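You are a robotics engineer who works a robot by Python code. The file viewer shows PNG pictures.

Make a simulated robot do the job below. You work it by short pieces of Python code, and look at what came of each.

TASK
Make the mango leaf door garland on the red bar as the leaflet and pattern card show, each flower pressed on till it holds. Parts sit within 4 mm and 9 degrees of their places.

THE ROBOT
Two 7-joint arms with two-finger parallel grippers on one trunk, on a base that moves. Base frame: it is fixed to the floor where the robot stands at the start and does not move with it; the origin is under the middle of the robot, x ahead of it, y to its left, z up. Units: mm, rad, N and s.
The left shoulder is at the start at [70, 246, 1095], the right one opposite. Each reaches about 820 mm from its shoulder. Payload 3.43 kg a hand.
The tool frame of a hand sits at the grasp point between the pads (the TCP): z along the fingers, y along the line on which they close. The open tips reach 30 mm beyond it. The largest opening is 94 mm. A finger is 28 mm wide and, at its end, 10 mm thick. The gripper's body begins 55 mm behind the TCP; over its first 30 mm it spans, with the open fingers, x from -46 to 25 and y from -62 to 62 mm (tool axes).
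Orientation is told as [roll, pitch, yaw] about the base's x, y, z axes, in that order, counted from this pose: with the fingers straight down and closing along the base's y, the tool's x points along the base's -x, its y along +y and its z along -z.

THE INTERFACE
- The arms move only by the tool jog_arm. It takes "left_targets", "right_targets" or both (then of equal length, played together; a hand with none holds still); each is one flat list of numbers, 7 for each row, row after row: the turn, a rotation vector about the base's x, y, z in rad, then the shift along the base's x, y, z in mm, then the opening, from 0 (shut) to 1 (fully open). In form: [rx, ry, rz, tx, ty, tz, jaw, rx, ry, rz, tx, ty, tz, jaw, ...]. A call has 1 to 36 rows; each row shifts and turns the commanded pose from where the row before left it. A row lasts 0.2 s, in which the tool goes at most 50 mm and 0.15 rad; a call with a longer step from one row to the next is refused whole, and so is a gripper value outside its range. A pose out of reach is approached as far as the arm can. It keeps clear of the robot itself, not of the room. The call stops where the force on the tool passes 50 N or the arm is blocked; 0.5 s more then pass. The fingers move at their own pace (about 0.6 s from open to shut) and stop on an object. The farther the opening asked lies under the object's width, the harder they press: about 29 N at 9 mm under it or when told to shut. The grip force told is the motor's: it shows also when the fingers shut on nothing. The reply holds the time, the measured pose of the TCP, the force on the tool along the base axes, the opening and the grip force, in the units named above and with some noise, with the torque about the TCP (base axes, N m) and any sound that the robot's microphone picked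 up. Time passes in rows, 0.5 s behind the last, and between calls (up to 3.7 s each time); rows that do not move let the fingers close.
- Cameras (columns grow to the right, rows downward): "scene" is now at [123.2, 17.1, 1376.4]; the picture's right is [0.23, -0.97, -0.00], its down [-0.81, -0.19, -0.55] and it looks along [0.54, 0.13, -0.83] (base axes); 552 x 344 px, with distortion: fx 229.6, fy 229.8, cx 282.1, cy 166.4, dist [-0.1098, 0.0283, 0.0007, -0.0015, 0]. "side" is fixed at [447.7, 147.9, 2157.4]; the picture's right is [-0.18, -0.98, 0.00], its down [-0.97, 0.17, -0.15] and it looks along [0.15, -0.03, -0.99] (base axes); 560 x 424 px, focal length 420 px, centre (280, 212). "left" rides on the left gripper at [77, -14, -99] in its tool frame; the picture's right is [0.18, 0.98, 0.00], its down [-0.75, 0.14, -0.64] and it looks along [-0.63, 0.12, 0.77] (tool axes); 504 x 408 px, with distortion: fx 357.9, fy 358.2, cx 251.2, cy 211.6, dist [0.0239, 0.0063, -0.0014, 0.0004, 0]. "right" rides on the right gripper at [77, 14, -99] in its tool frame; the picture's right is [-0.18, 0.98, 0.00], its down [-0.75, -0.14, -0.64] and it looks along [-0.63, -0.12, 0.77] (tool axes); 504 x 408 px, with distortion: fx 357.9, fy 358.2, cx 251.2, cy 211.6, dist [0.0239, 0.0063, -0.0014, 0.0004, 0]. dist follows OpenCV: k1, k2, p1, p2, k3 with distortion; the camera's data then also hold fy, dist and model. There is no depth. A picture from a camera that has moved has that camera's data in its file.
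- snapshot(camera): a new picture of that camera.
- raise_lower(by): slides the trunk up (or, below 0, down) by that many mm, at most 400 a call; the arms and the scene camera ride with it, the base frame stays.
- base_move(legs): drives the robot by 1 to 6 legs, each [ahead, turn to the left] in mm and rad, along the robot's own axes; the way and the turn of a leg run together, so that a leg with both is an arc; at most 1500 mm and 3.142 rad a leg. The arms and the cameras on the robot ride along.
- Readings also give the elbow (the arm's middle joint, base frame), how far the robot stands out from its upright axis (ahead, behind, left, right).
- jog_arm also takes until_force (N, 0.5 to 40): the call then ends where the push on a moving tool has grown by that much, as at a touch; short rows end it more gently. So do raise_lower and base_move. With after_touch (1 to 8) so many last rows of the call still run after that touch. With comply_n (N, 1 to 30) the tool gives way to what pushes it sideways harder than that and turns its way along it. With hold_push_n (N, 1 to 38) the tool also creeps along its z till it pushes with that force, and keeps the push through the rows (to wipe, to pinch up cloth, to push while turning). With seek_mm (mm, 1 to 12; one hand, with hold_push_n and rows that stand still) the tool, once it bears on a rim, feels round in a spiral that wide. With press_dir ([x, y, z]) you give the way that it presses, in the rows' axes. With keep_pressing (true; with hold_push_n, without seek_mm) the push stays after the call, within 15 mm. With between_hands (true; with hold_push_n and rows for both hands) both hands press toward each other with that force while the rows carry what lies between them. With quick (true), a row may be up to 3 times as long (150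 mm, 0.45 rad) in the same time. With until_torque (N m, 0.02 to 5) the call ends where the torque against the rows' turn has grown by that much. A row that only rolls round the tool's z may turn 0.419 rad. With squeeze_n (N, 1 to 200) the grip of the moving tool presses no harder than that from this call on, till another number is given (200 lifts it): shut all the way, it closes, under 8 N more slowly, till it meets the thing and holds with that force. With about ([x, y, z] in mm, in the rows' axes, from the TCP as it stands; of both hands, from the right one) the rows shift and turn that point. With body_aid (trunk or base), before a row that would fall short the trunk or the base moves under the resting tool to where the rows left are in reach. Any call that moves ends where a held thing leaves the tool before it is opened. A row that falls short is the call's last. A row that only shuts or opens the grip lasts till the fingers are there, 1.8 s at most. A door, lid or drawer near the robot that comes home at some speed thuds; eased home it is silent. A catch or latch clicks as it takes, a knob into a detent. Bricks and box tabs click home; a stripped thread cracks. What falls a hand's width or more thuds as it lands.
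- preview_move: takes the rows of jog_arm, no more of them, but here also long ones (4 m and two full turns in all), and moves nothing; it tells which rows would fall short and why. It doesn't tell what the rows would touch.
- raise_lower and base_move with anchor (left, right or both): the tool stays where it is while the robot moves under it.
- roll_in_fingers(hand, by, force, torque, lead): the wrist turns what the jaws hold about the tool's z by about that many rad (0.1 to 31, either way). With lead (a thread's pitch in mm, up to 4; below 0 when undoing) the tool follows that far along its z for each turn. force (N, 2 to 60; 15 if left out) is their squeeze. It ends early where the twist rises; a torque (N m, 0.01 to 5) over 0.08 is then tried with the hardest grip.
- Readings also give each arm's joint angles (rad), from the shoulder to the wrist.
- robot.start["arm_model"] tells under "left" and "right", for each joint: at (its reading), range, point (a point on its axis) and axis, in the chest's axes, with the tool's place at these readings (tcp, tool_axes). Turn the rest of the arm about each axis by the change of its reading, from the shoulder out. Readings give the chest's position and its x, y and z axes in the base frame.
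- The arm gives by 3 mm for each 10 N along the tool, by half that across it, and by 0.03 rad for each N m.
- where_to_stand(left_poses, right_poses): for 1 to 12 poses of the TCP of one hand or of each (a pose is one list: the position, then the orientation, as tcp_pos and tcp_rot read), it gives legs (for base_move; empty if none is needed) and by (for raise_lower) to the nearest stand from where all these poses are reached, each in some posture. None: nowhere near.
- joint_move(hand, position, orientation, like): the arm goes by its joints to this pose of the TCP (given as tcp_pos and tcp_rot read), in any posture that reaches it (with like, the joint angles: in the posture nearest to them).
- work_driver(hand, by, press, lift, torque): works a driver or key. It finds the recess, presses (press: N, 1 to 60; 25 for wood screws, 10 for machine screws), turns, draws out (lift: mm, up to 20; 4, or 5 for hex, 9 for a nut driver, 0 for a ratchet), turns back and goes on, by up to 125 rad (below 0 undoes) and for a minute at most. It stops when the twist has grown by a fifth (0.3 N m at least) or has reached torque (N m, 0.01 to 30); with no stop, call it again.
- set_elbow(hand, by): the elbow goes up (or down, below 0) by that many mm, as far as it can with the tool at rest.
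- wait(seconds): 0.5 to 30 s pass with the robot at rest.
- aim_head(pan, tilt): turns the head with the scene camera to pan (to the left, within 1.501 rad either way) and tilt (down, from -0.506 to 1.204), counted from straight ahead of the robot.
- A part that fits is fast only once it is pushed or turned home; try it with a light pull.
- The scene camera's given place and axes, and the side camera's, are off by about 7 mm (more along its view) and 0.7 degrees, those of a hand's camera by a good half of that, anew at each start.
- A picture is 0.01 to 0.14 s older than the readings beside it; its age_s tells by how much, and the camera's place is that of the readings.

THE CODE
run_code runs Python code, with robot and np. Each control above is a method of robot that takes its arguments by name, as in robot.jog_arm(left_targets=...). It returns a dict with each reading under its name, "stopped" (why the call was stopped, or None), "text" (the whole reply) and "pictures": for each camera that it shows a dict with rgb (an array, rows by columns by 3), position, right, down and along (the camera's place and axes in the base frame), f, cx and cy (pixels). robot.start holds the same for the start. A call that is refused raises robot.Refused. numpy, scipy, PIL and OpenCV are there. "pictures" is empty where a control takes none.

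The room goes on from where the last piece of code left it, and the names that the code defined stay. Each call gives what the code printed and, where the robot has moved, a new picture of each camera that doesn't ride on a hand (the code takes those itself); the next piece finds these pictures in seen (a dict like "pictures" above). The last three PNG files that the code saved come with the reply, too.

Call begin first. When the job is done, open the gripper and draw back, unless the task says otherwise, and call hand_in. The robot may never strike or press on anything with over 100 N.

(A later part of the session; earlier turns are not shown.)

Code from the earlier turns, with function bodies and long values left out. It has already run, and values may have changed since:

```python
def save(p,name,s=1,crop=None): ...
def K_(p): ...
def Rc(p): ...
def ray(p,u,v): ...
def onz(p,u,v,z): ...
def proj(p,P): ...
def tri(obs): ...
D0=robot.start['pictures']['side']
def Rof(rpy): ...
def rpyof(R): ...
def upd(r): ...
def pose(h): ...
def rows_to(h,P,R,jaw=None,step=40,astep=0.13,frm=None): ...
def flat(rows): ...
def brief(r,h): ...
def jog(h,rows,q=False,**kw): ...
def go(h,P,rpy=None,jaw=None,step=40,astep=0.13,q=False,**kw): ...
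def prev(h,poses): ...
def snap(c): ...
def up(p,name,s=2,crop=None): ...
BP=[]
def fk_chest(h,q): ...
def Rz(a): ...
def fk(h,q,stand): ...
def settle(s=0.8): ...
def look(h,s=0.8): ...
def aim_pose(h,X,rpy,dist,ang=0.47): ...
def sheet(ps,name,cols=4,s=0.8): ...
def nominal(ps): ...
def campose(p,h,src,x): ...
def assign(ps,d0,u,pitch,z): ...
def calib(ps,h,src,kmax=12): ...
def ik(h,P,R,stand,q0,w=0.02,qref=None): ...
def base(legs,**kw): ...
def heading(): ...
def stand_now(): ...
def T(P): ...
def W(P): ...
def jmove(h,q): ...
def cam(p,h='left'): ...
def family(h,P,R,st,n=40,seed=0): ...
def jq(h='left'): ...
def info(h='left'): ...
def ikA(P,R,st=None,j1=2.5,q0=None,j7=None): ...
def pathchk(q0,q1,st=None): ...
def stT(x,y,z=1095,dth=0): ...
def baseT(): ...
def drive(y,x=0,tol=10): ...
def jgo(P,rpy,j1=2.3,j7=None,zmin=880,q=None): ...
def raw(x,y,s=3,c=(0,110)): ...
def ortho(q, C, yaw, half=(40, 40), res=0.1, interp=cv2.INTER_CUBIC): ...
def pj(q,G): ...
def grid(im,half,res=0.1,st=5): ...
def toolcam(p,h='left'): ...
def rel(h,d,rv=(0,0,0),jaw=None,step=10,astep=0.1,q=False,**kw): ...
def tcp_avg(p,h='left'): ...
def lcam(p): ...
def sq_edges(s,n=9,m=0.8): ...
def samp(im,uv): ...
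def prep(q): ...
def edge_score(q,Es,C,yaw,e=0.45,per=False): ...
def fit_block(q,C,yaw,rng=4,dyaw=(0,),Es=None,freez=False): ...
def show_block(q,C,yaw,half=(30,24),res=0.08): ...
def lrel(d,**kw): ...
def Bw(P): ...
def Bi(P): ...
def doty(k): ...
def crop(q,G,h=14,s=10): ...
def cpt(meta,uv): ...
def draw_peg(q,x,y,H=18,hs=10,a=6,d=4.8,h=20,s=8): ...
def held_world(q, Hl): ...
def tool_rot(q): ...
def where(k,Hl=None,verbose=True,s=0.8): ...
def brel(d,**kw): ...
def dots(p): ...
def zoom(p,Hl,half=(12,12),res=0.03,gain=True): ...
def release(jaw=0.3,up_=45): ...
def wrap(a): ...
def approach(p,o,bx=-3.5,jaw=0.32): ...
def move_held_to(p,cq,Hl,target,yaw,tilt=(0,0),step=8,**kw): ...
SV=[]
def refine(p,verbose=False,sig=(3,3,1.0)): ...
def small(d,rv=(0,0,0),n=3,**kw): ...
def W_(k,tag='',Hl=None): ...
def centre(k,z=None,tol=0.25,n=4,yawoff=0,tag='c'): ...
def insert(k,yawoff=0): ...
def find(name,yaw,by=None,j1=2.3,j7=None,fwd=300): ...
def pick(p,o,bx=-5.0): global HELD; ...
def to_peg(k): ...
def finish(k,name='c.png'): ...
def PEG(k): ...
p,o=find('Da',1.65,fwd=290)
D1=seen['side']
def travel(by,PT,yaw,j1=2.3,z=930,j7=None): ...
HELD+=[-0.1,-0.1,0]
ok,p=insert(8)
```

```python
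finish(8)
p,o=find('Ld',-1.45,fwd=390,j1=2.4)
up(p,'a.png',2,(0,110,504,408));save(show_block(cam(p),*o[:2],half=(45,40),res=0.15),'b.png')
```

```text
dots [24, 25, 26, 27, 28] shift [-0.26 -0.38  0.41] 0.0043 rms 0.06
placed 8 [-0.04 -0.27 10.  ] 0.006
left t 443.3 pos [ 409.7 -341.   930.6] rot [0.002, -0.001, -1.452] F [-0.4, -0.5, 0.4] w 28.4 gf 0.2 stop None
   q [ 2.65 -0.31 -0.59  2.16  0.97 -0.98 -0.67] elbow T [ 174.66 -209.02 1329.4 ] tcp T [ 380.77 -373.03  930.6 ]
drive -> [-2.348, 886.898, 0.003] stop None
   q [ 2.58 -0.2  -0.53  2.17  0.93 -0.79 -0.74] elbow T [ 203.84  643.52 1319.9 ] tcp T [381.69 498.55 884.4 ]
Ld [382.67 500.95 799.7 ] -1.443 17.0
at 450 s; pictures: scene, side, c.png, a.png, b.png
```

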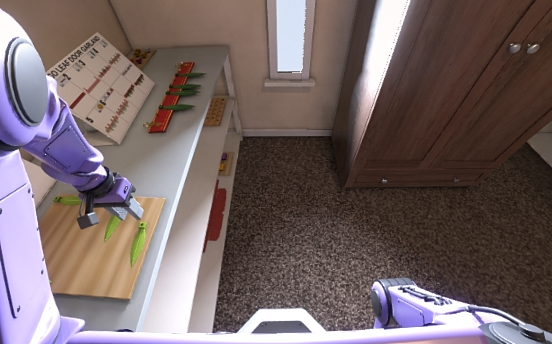

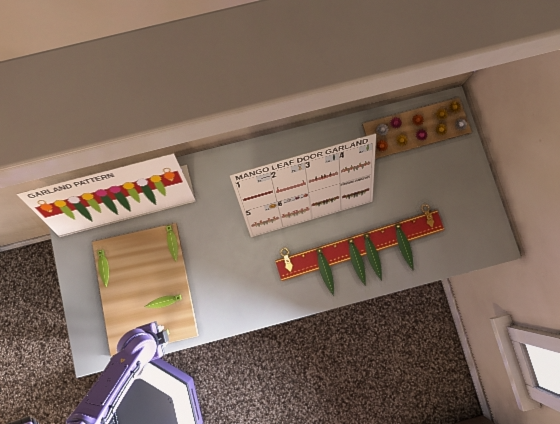

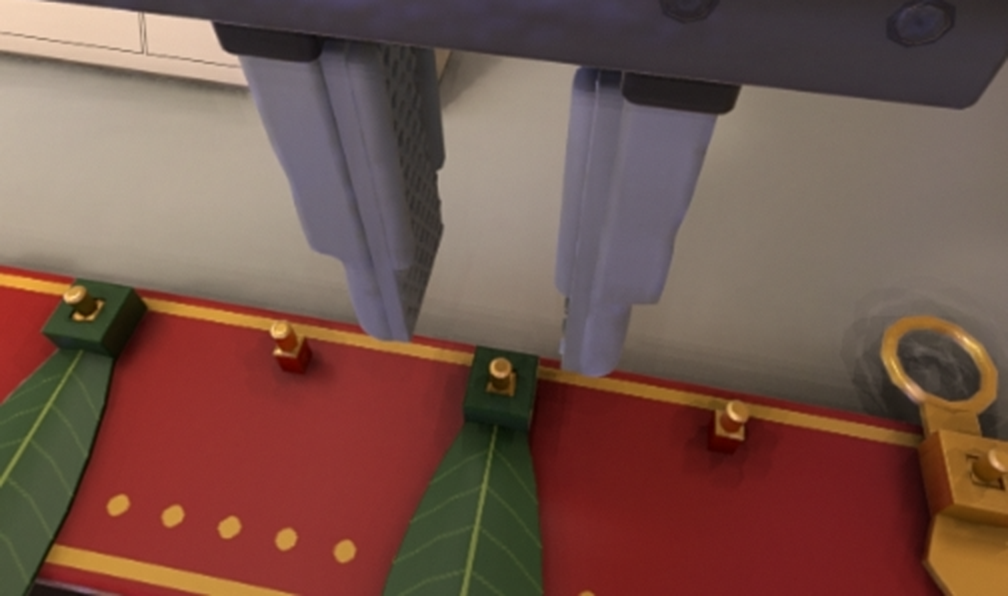

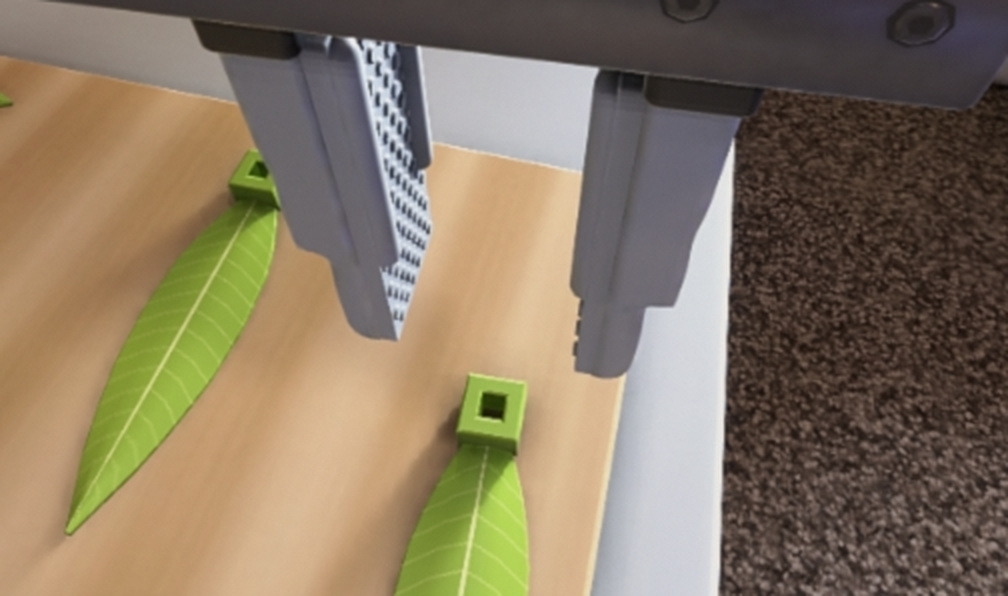

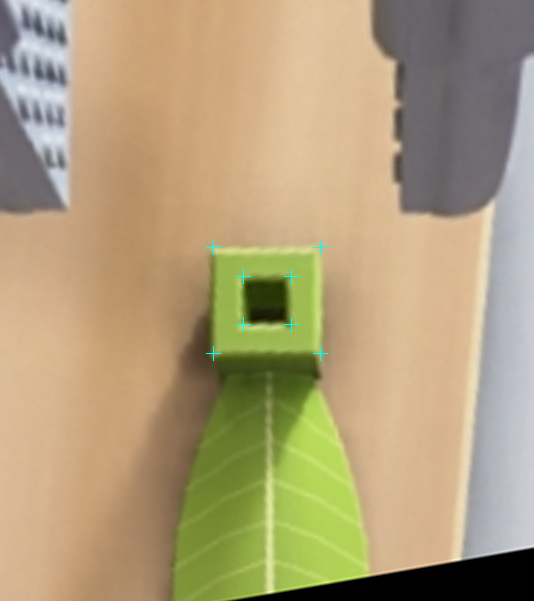

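```python
p4=pick(p,o,bx=-4.5);HELD+=[-0.1,-0.1,0]
p=to_peg(2);ok,p=insert(2);print(ok);save(zoom(p,HELD),'b.png',0.7);up(p,'c.png',2,(0,110,504,408))
```

```text
at 842: [383.12 501.26 799.7 ] -1.434 16.7
left t 455.8 pos [340.7 525.7 819.9] rot [0.008, -0.008, -1.435] F [0.4, 0.1, 0.0] w 28.6 gf 0.1 stop stopped in row 8 (left hand): the force on the tool changed by as much as was asked; the commanded pose now lies on the row's line, as far along as the tool got
touch z 819.751718530259 block (array([ -4.58,   1.77, -20.  ]), np.float64(0.0020364344623684132), np.float64(16.592019056994957))
grip z 822.2915474282606 w 15.3 (array([ -4.14,   0.98, -23.  ]), np.float64(-0.015910093427755314), np.float64(13.596395567260714))
held (array([ -4.5 ,   0.96, -23.  ]), np.float64(0.0189032911681153), np.float64(14.778548380463311)) w 15.3
left t 465.7 pos [459.7 595.7 929.1] rot [0.002, -0.002, 0.118] F [-0.5, -0.3, 0.0] w 15.3 gf 18.1 stop None
   q [ 2.36 -0.18 -1.05  2.07  1.25 -1.17  0.43] elbow T [ 220.86  601.1  1285.3 ] tcp T [506.39 556.55 929.1 ]
drive -> [1.952, 349.087, 0.009] stop None
   q [ 2.25 -0.09 -0.93  2.08  1.35 -0.98  0.3 ] elbow T [ 247.15   44.95 1262.1 ] tcp T [503.9  20.4 857.2]
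held now (array([ -4.54,   1.38, -23.  ]), np.float64(0.01092983077584438), np.float64(12.95776539902976)) w 15.3
   c off [-2.05  1.09 40.56] rpy [0.002, -0.001, 0.007] n 4 sh [ 0.89 -0.22  0.56] F [1.0, -0.3, -0.3]
   c off [ 1.23 -0.54 31.23] rpy [0.002, -0.002, 0.007] n 5 sh [ 1.14 -0.46  0.39] F [-0.3, -0.2, 0.3]
   c off [-0.7  -0.56 32.  ] rpy [0.001, -0.001, -0.002] n 5 sh [-0.11  0.04  0.97] F [0.6, 0.9, 0.6]
   c off [ 0.75 -0.78 31.48] rpy [0.002, -0.001, -0.001] n 5 sh [-0.33 -0.5   0.15] F [0.3, -0.2, -0.3]
   c off [-0.21  0.15 31.41] rpy [0.002, -0.001, -0.002] n 5 sh [ 0.3  -1.1   1.06] F [0.1, 1.0, -0.1]
   stud off [-0.9   0.71 23.28] rpy [0.001, -0.0, -0.001] n 5 sh [ 0.8  -0.4   0.65] F [-0.8, -0.4, 0.0]
   re off [ 0.18  0.41 22.87] rpy [0.001, -0.001, -0.002] n 5 sh [-0.2  -0.42  0.92] F [-1.0, -0.8, -0.2]
left t 484.2 pos [503.7  60.7 836.3] rot [0.0, -0.001, 0.113] F [-0.3, 0.2, 0.3] w 15.3 gf 17.6 stop stopped in row 6 (left hand): the force on the tool changed by as much as was asked; the commanded pose now lies on the row's line, as far along as the tool got
   down off [ 0.14  0.09 19.78] rpy [0.0, 0.0, -0.002] n 5 sh [ 0.1  -0.23  0.53] F [-0.1, 0.2, 0.2]
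left t 487.7 pos [503.8  60.6 826.6] rot [0.0, -0.001, 0.113] F [0.2, 0.2, 0.6] w 15.3 gf 18.5 stop stopped in row 12 (left hand): the force on the tool changed by as much as was asked; the commanded pose now lies on the row's line, as far along as the tool got
   down off [0.16 0.2  9.87] rpy [0.001, -0.001, -0.001] n 5 sh [ 0.41 -0.37  0.47] F [0.7, -0.1, 0.4]
True
at 488 s; pictures: scene, side, a.png, b.png, c.png
```

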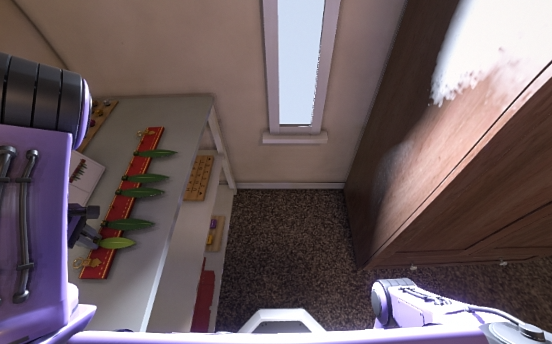

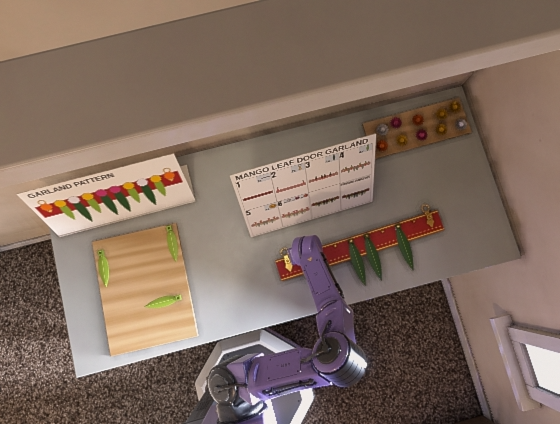

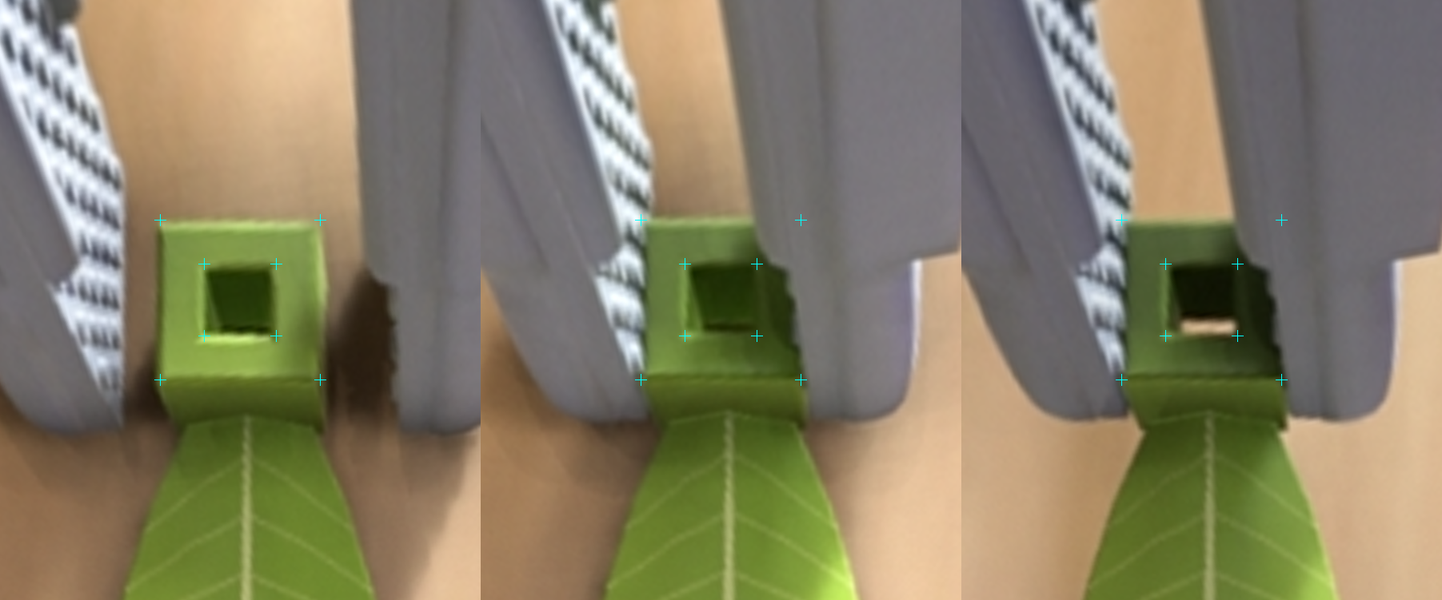

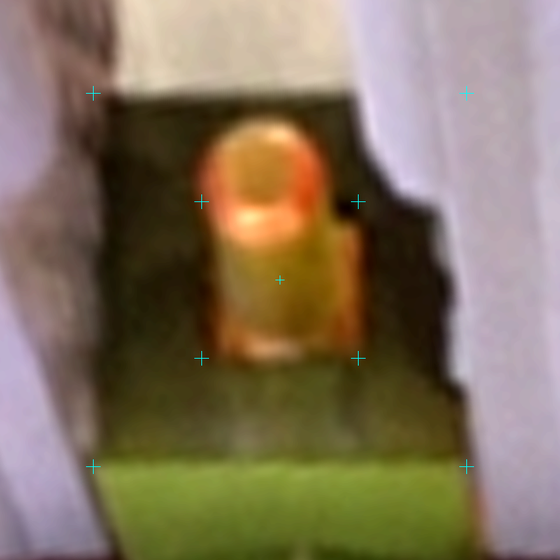

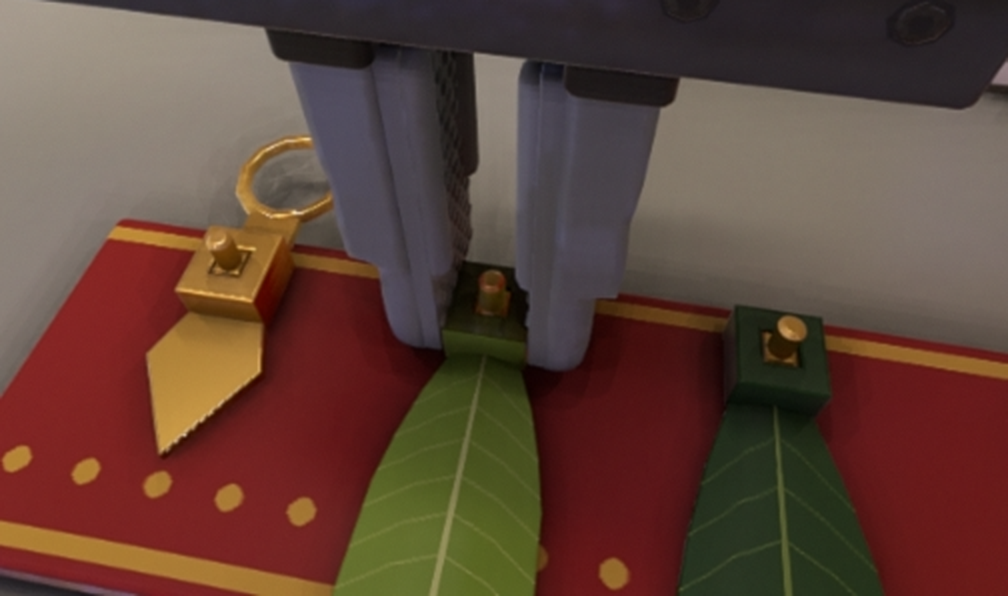

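```python
finish(2)
p,o=find('Lc',-1.42,fwd=340,j1=2.35)
up(p,'a.png',2,(0,110,504,408));save(show_block(cam(p),*o[:2],half=(45,40),res=0.15),'b.png')
```

```text
dots [0, 1, 2, 3, 4] shift [ 0.89 -0.25  1.26] 0.0029 rms 0.04
placed 2 [ 0.   -0.45 10.  ] -0.02
left t 494.8 pos [473.2  50.2 928.8] rot [-0.004, -0.002, -1.42] F [-0.3, -0.2, -0.7] w 28.4 gf 0.1 stop None
   q [ 2.41 -0.26 -0.97  2.13  1.24 -1.13 -1.04] elbow T [ 199.47   79.32 1296.8 ] tcp T [475.71  11.75 928.8 ]
drive -> [-3.969, 779.176, 0.014] stop None
   q [ 2.37 -0.16 -0.88  2.11  1.22 -0.97 -1.1 ] elbow T [ 221.04  497.04 1287.  ] tcp T [476.2 436.7 884.8]
Lc [477.76 438.29 799.7 ] -1.503 15.8
at 500 s; pictures: scene, side, c.png, a.png, b.png
```

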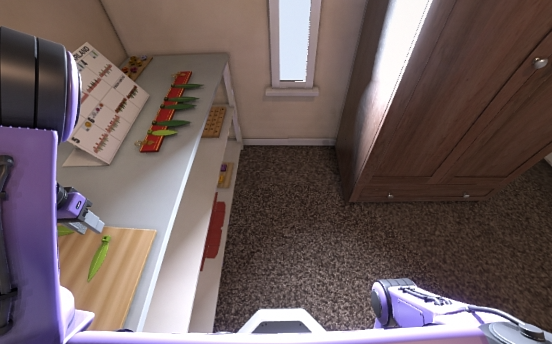

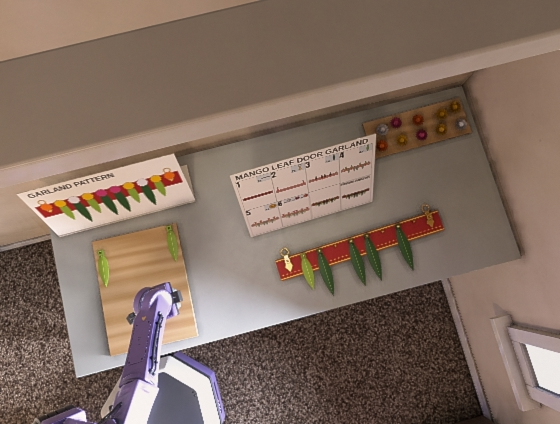

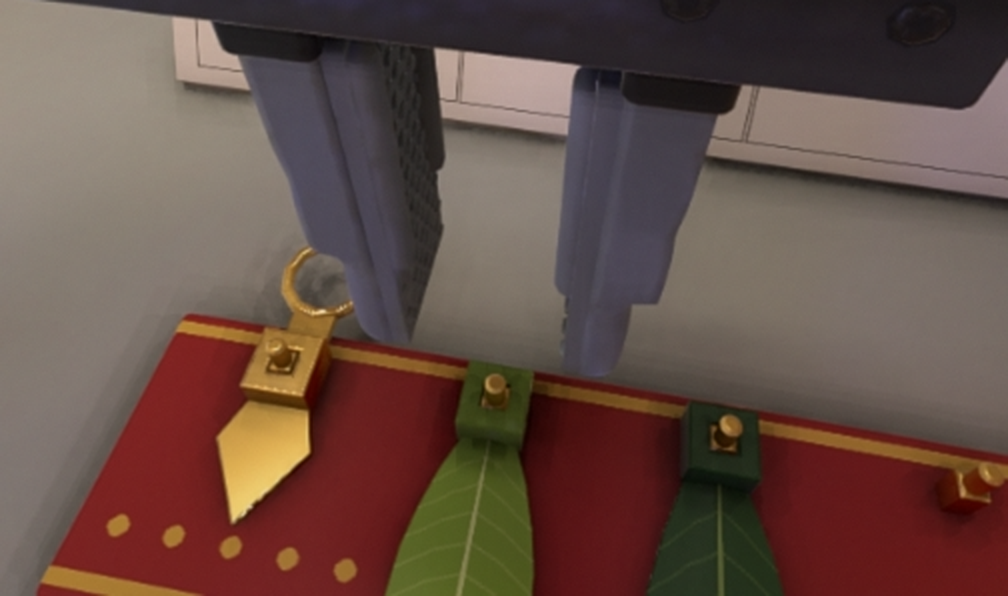

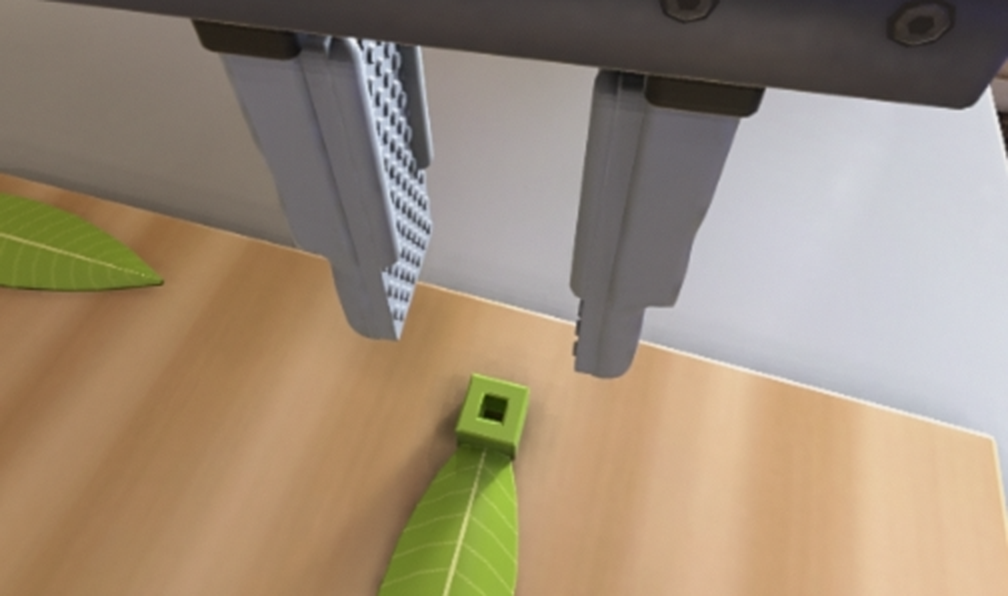

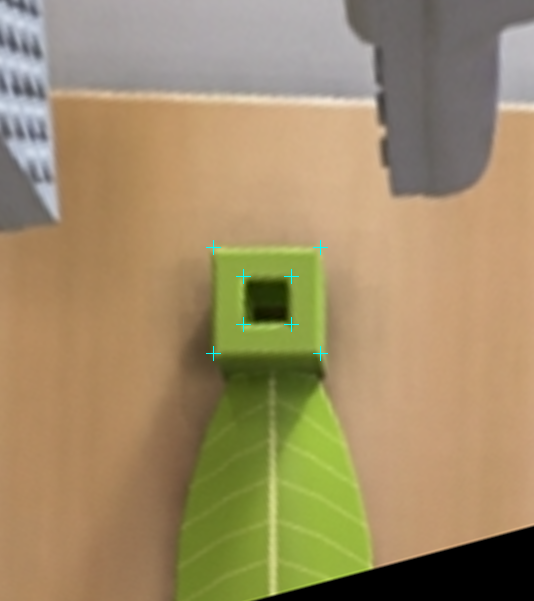

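```python
p4=pick(p,o,bx=-4.5);HELD+=[-0.1,-0.1,0]
p=to_peg(4);ok,p=insert(4);print(ok);save(zoom(p,HELD),'b.png',0.7);up(p,'c.png',2,(0,110,504,408))
```

```text
at 842: [477.88 438.26 799.7 ] -1.511 15.6
left t 506.3 pos [440.8 469.8 820.8] rot [0.001, -0.006, -1.51] F [0.5, -0.2, 1.1] w 28.4 gf 0.0 stop stopped in row 9 (left hand): the force on the tool changed by as much as was asked; the commanded pose now lies on the row's line, as far along as the tool got
touch z 820.8211131490159 block (array([ -4.6 ,   0.55, -20.  ]), np.float64(0.002378082361408188), np.float64(14.679748160753112))
grip z 822.8995009429414 w 15.1 (array([ -4.5 ,   0.93, -23.  ]), np.float64(0.005062834099508982), np.float64(12.12145008715772))
held (array([ -4.47,   0.98, -23.  ]), np.float64(0.010405711748549578), np.float64(15.14141677068072)) w 15.1
left t 517.2 pos [472.5 489.4 930.2] rot [0.0, 0.001, 0.116] F [0.9, -0.7, 0.1] w 15.1 gf 16.7 stop None
   q [ 2.36 -0.17 -1.05  2.05  1.25 -1.17  0.44] elbow T [ 222.26  497.25 1288.2 ] tcp T [510.55 449.56 930.2 ]
drive -> [2.515, 244.799, 0.01] stop None
   q [ 2.24 -0.08 -0.93  2.05  1.33 -0.99  0.31] elbow T [ 255.31  -59.65 1260.6 ] tcp T [513.01 -89.9  855.9 ]
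held now (array([ -4.4 ,   1.08, -23.  ]), np.float64(0.019984765861058008), np.float64(13.769666104924696)) w 15.1
   c off [ 1.38 -1.35 40.71] rpy [0.002, 0.002, 0.004] n 2 sh [-0.13 -0.41  1.59] F [-0.3, 0.8, 0.1]
   c off [-0.94  0.63 32.79] rpy [0.002, 0.001, 0.003] n 2 sh [ 0.33 -0.12  1.06] F [-0.5, 0.4, 0.2]
   c off [ 1.04  1.22 32.49] rpy [0.001, 0.001, 0.004] n 2 sh [ 0.29 -0.39  1.03] F [-0.4, -0.4, 0.3]
   c off [ 0.03 -0.91 32.13] rpy [0.002, 0.002, 0.003] n 2 sh [-0.01 -0.28  1.17] F [0.0, 0.6, 0.4]
   c off [-0.84  0.07 31.98] rpy [0.001, 0.002, 0.004] n 2 sh [ 0.41 -0.16  1.14] F [-0.2, -0.3, 0.4]
   stud off [ 0.38  0.56 22.95] rpy [0.002, 0.002, 0.003] n 2 sh [ 0.42 -0.17  1.45] F [0.1, -0.4, 0.2]
   re off [ 0.37 -0.59 23.98] rpy [0.001, 0.002, 0.003] n 2 sh [ 0.36 -1.25  0.94] F [0.9, -0.1, 0.0]
left t 537.7 pos [514.9 -47.1 826.6] rot [0.001, 0.002, 0.12] F [-0.9, 1.1, 1.2] w 15.1 gf 17.1 stop stopped in row 16 (left hand): the force on the tool changed by as much as was asked; the commanded pose now lies on the row's line, as far along as the tool got
   down off [-0.04 -0.24  9.53] rpy [0.001, 0.001, 0.004] n 2 sh [ 1.01 -0.69  0.16] F [-0.3, 0.0, 0.1]
True
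at 538 s; pictures: scene, side, a.png, b.png, c.png
```

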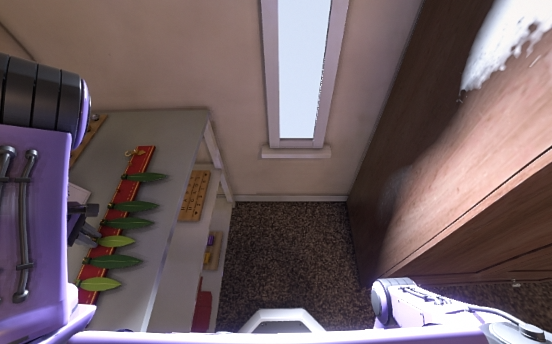

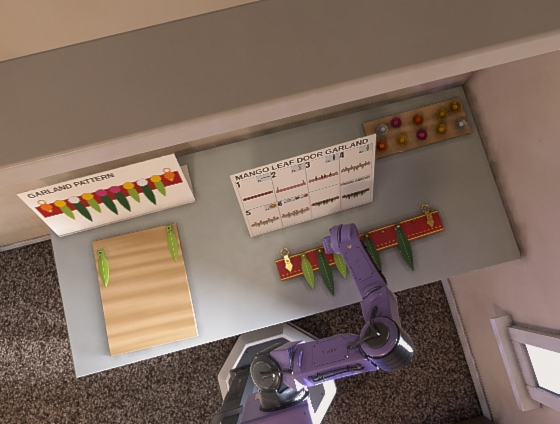

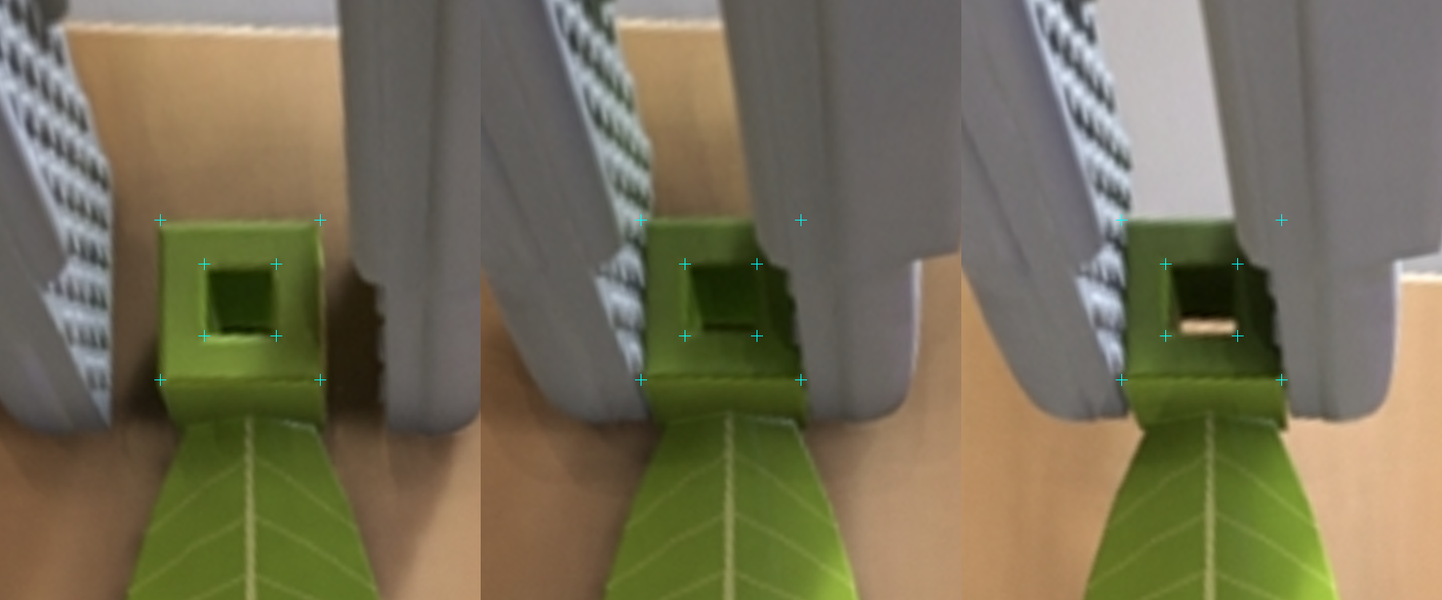

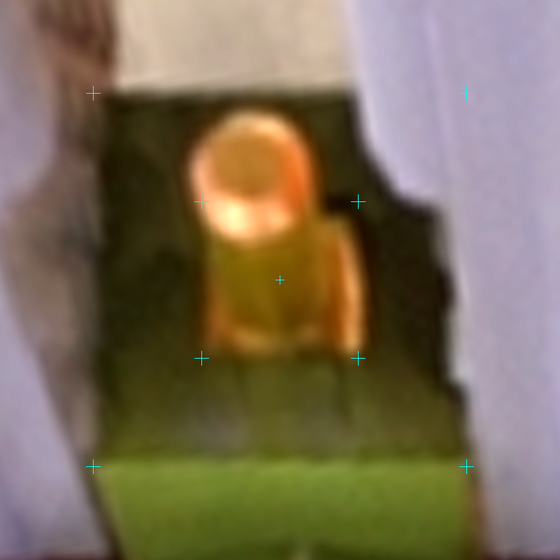

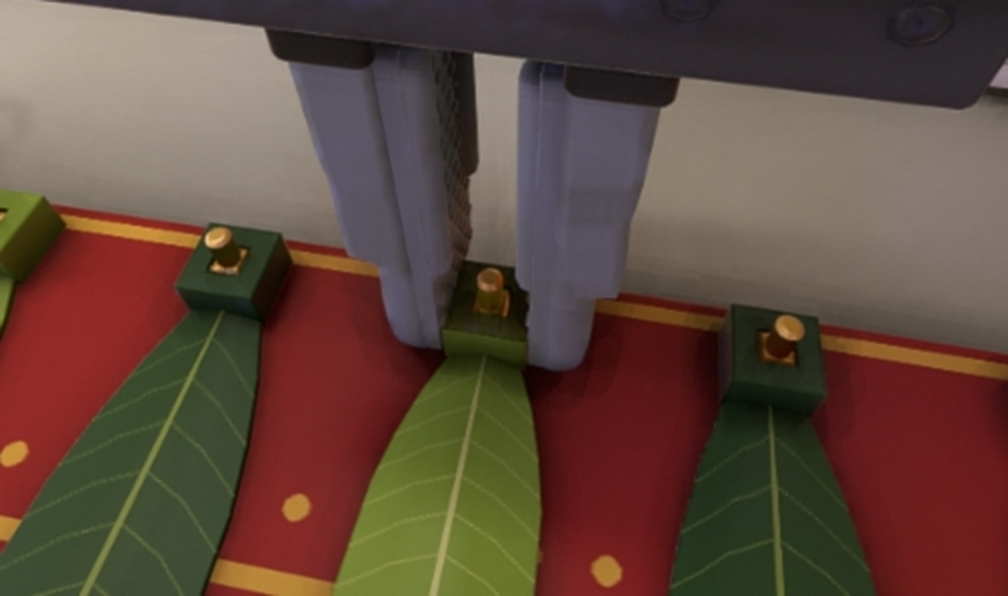

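```python
finish(4)
p,o=find('La',0.08,fwd=280,j1=2.3)
up(p,'a.png',2,(0,110,504,408));save(show_block(cam(p),*o[:2],half=(45,40),res=0.15),'b.png')
```

```text
dots [8, 12] shift [ 0.66 -0.32  1.05] 0.0028 rms 0.05
placed 4 [-0.02 -1.01 10.  ] -0.005
left t 543.9 pos [531.3   7.5 930.7] rot [0.001, 0.002, 0.082] F [0.7, -0.9, 0.1] w 28.5 gf 0.0 stop None
   q [ 2.36 -0.13 -1.15  2.14  1.27 -1.16  0.23] elbow T [ 239.49  -35.79 1287.7 ] tcp T [530.16 -35.51 930.7 ]
drive -> [-2.417, 694.473, 0.01] stop None
left t 549.0 pos [667.1 473.7 929.2] rot [-0.005, 0.002, 0.078] F [0.4, -0.1, 0.0] w 28.5 gf 0.0 stop None
   q [ 2.29  0.44 -1.24  1.46  1.14 -1.32  0.34] elbow T [ 395.46  432.12 1250.4 ] tcp T [703.24 418.17 929.2 ]
   q [ 2.22  0.48 -1.16  1.47  1.13 -1.21  0.29] elbow T [ 402.05  424.26 1229.4 ] tcp T [703.1  418.88 884.9 ]
La [701.69 417.92 799.7 ] 0.045 15.0
at 551 s; pictures: scene, side, c.png, a.png, b.png
```

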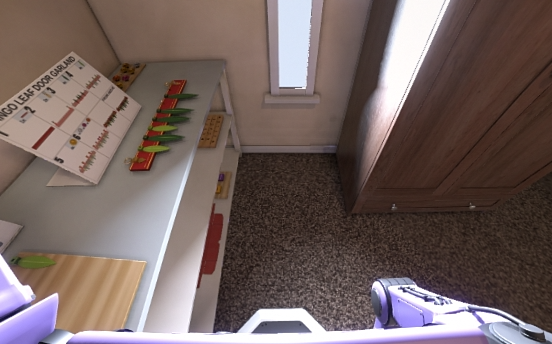

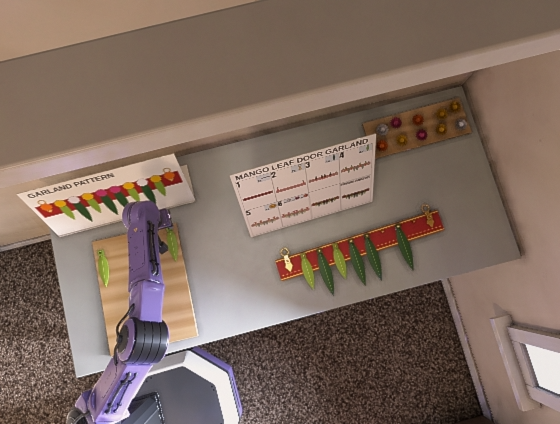

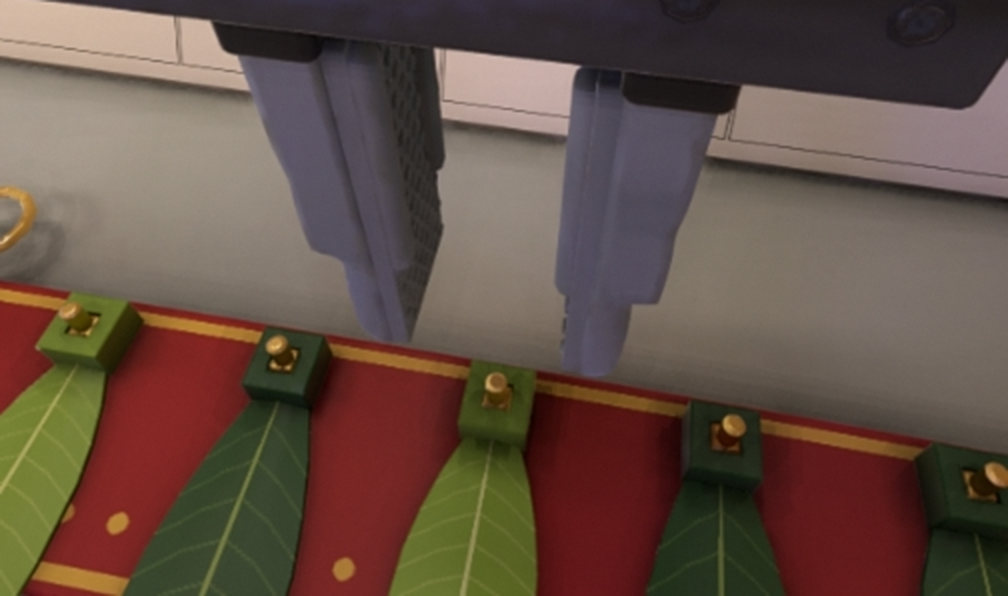

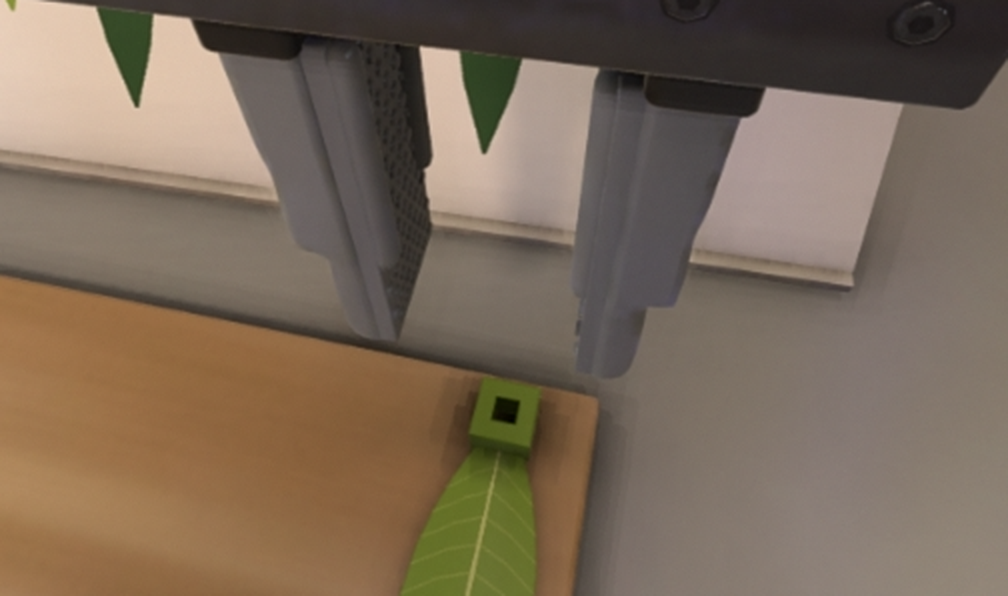

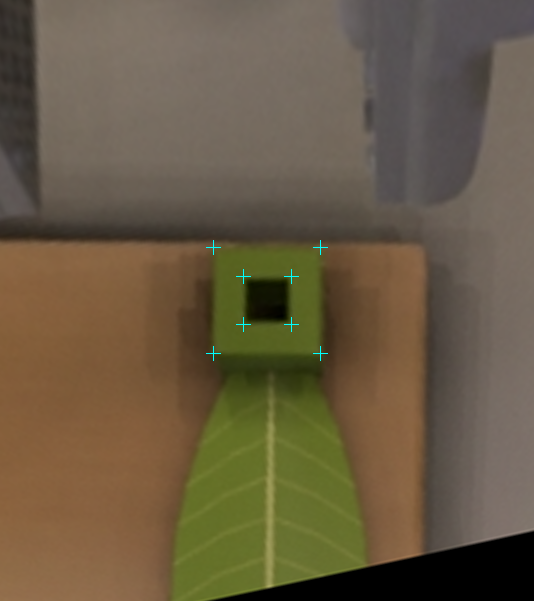

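```python
p4=pick(p,o,bx=-4.5);HELD+=[-0.1,-0.1,0]
p=to_peg(7);ok,p=insert(7);print(ok);save(zoom(p,HELD),'b.png',0.7);up(p,'c.png',2,(0,110,504,408))
```

```text
at 842: [703.64 418.23 799.7 ] 0.032 13.3
left t 557.0 pos [671.9 472.5 819.2] rot [0.002, -0.001, 0.038] F [0.8, -0.1, 1.0] w 28.5 gf 0.1 stop stopped in row 8 (left hand): the force on the tool changed by as much as was asked; the commanded pose now lies on the row's line, as far along as the tool got
touch z 820.0162293306981 block (array([ -4.91,   0.76, -20.  ]), np.float64(-0.007367584783560144), np.float64(13.207164855538945))
grip z 821.4663808916644 w 15.4 (array([ -4.15,   1.3 , -23.  ]), np.float64(0.003807908114653312), np.float64(12.958593721139106))
held (array([ -4.13,   1.33, -23.  ]), np.float64(-0.00018096963336897758), np.float64(12.710382552525745)) w 15.4
left t 566.5 pos [485.2 407.1 929.2] rot [-0.005, 0.001, 0.118] F [0.0, 0.4, -1.0] w 15.4 gf 18.5 stop None
   q [ 2.37 -0.15 -1.06  2.05  1.24 -1.17  0.43] elbow T [ 231.31  413.44 1286.4 ] tcp T [516.55 366.51 929.2 ]
drive -> [8.793, 82.359, 0.025] stop None
   q [ 2.25 -0.1  -0.91  2.05  1.33 -0.98  0.33] elbow T [ 255.79 -218.11 1259.3 ] tcp T [ 514.43 -251.65  855.9 ]
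held now (array([ -4.16,   1.47, -23.  ]), np.float64(0.008158132164289034), np.float64(13.28642050216346)) w 15.4
   c off [-1.99 -0.32 39.95] rpy [0.002, -0.0, 0.008] n 2 sh [-0.17 -0.37  1.16] F [-0.3, 0.0, -0.1]
   c off [ 0.72 -0.03 32.26] rpy [0.002, 0.001, -0.0] n 2 sh [0.8  0.19 0.28] F [0.4, -0.5, 0.0]
   c off [-0.25 -0.1  31.12] rpy [0.003, 0.001, -0.0] n 2 sh [ 0.41 -0.62  0.37] F [0.5, 0.0, -0.4]
   c off [ 0.59 -0.16 31.63] rpy [0.003, 0.001, -0.001] n 2 sh [ 0.06 -0.87  0.73] F [0.5, -0.4, 0.3]
   c off [-0.34 -0.23 31.51] rpy [0.003, 0.0, -0.0] n 2 sh [ 0.74 -0.33  0.85] F [0.1, -0.8, -0.4]
   stud off [-0.31  0.2  23.1 ] rpy [0.003, 0.001, -0.0] n 2 sh [ 0.67 -0.08  0.2 ] F [0.3, -0.5, 0.4]
   re off [-0.26  0.15 23.03] rpy [0.003, 0.001, -0.0] n 2 sh [ 0.62 -0.11  0.18] F [0.3, -0.1, -0.3]
left t 587.4 pos [ 534.2 -208.1  826.1] rot [0.002, 0.001, 0.113] F [-0.6, 0.1, 0.7] w 15.4 gf 18.5 stop stopped in row 16 (left hand): the force on the tool changed by as much as was asked; the commanded pose now lies on the row's line, as far along as the tool got
   down off [0.59 0.22 9.02] rpy [0.002, 0.001, -0.0] n 2 sh [1.09 0.06 0.18] F [1.0, 0.1, 0.7]
True
at 588 s; pictures: scene, side, a.png, b.png, c.png
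```

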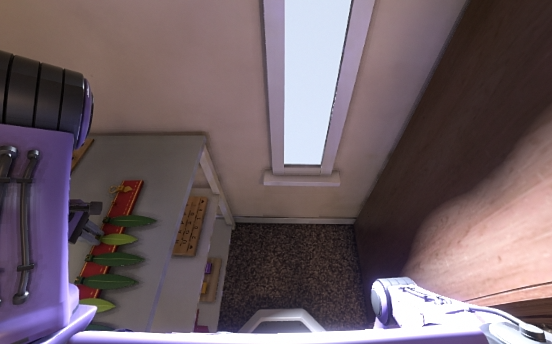

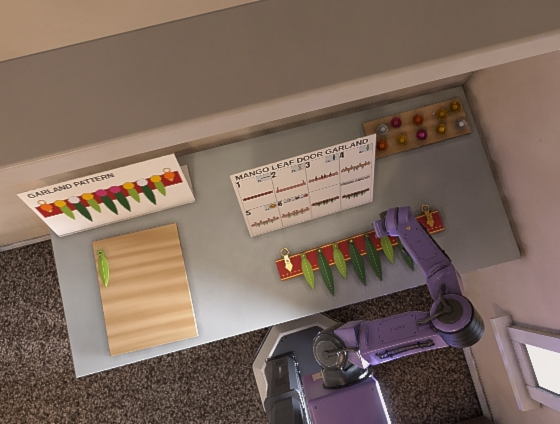

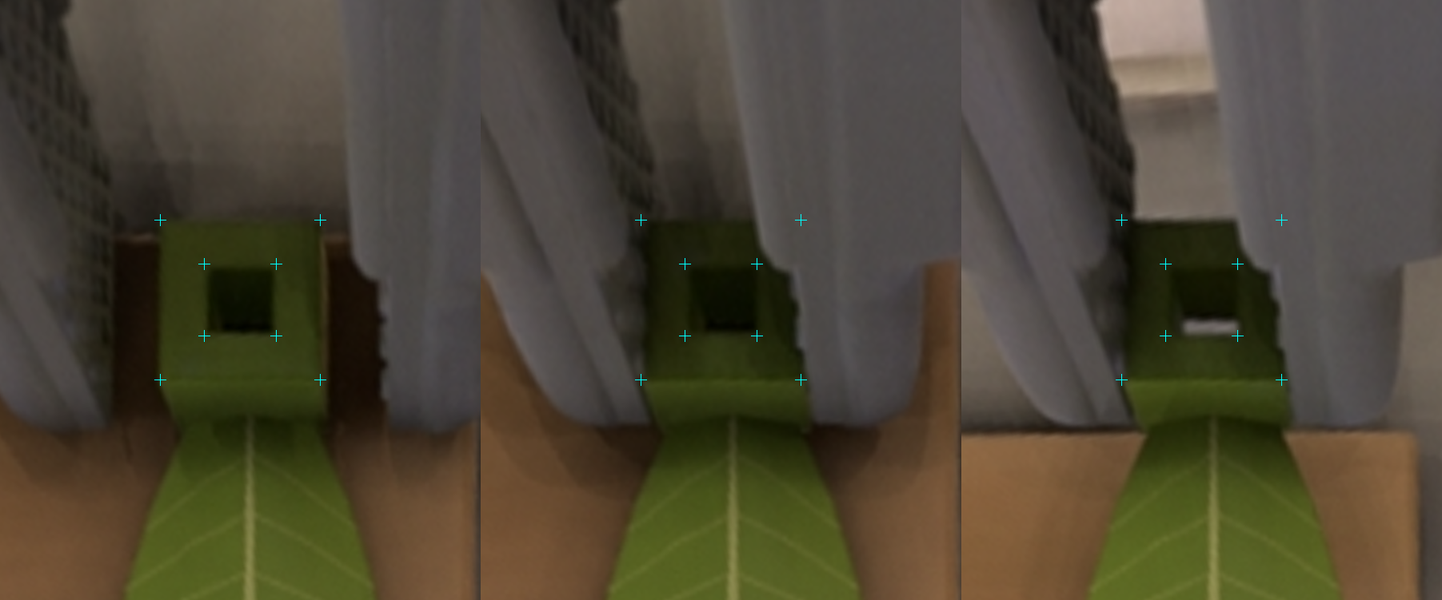

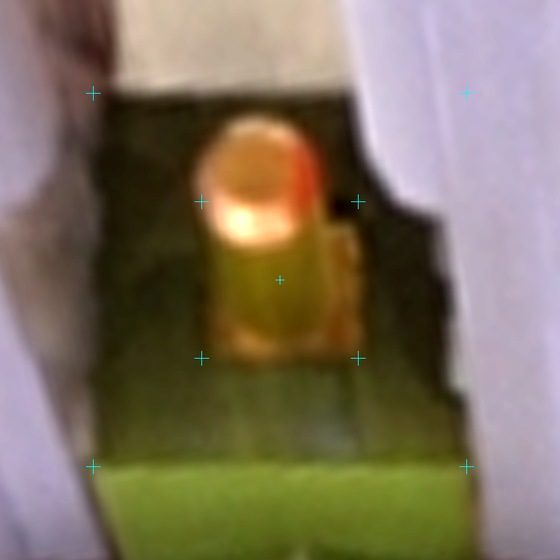

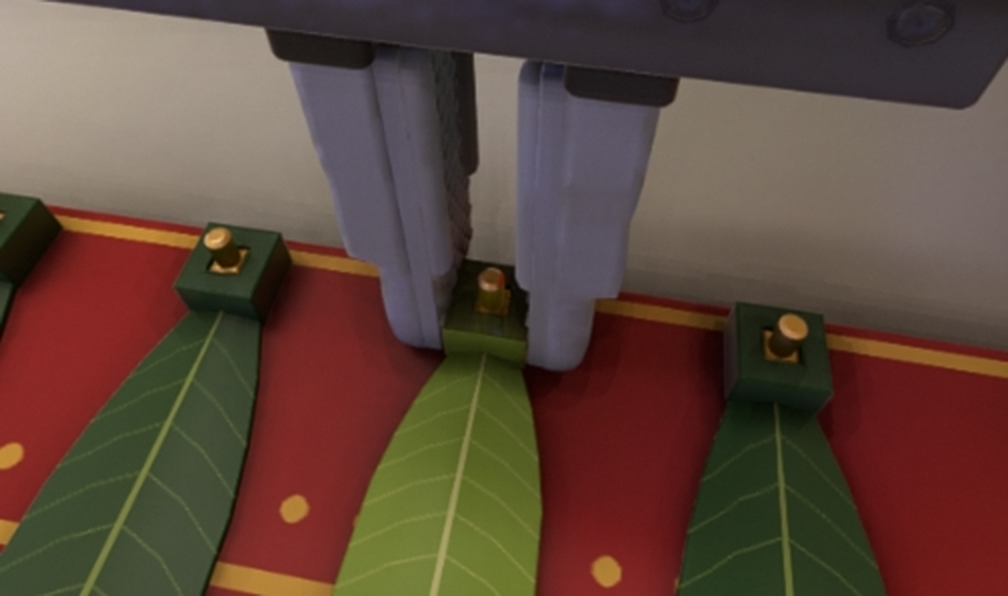

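```python
finish(7)
p,o=find('Lb',0.06,fwd=280,j1=2.3)
up(p,'a.png',2,(0,110,504,408));save(show_block(cam(p),*o[:2],half=(45,40),res=0.15),'b.png')
```

```text
dots [20, 24] shift [ 0.82 -0.79  0.01] 0.0034 rms 0.05
placed 7 [-0.04 -0.33 10.  ] -0.006
left t 593.4 pos [ 545.3 -154.7  929.5] rot [-0.002, 0.002, 0.062] F [0.4, 0.7, 0.1] w 28.5 gf 0.1 stop None
   q [ 2.37 -0.17 -1.13  2.15  1.27 -1.16  0.23] elbow T [ 239.11 -191.27 1289.6 ] tcp T [ 531.   -198.31  929.5 ]
drive -> [2.033, 947.041, 0.003] stop None
left t 600.8 pos [628.  702.6 929.4] rot [-0.001, 0.002, 0.061] F [-0.1, 0.3, 0.1] w 28.5 gf 0.0 stop None
   q [ 2.29  0.35 -1.21  1.54  1.15 -1.29  0.35] elbow T [ 376.16  675.18 1254.5 ] tcp T [682.79 649.48 929.4 ]
   q [ 2.23  0.4  -1.14  1.55  1.15 -1.18  0.28] elbow T [ 387.72  671.73 1235.  ] tcp T [681.5 653.4 885.1]
Lb [683.45 649.14 799.7 ] 0.003 14.2
at 603 s; pictures: scene, side, c.png, a.png, b.png
```

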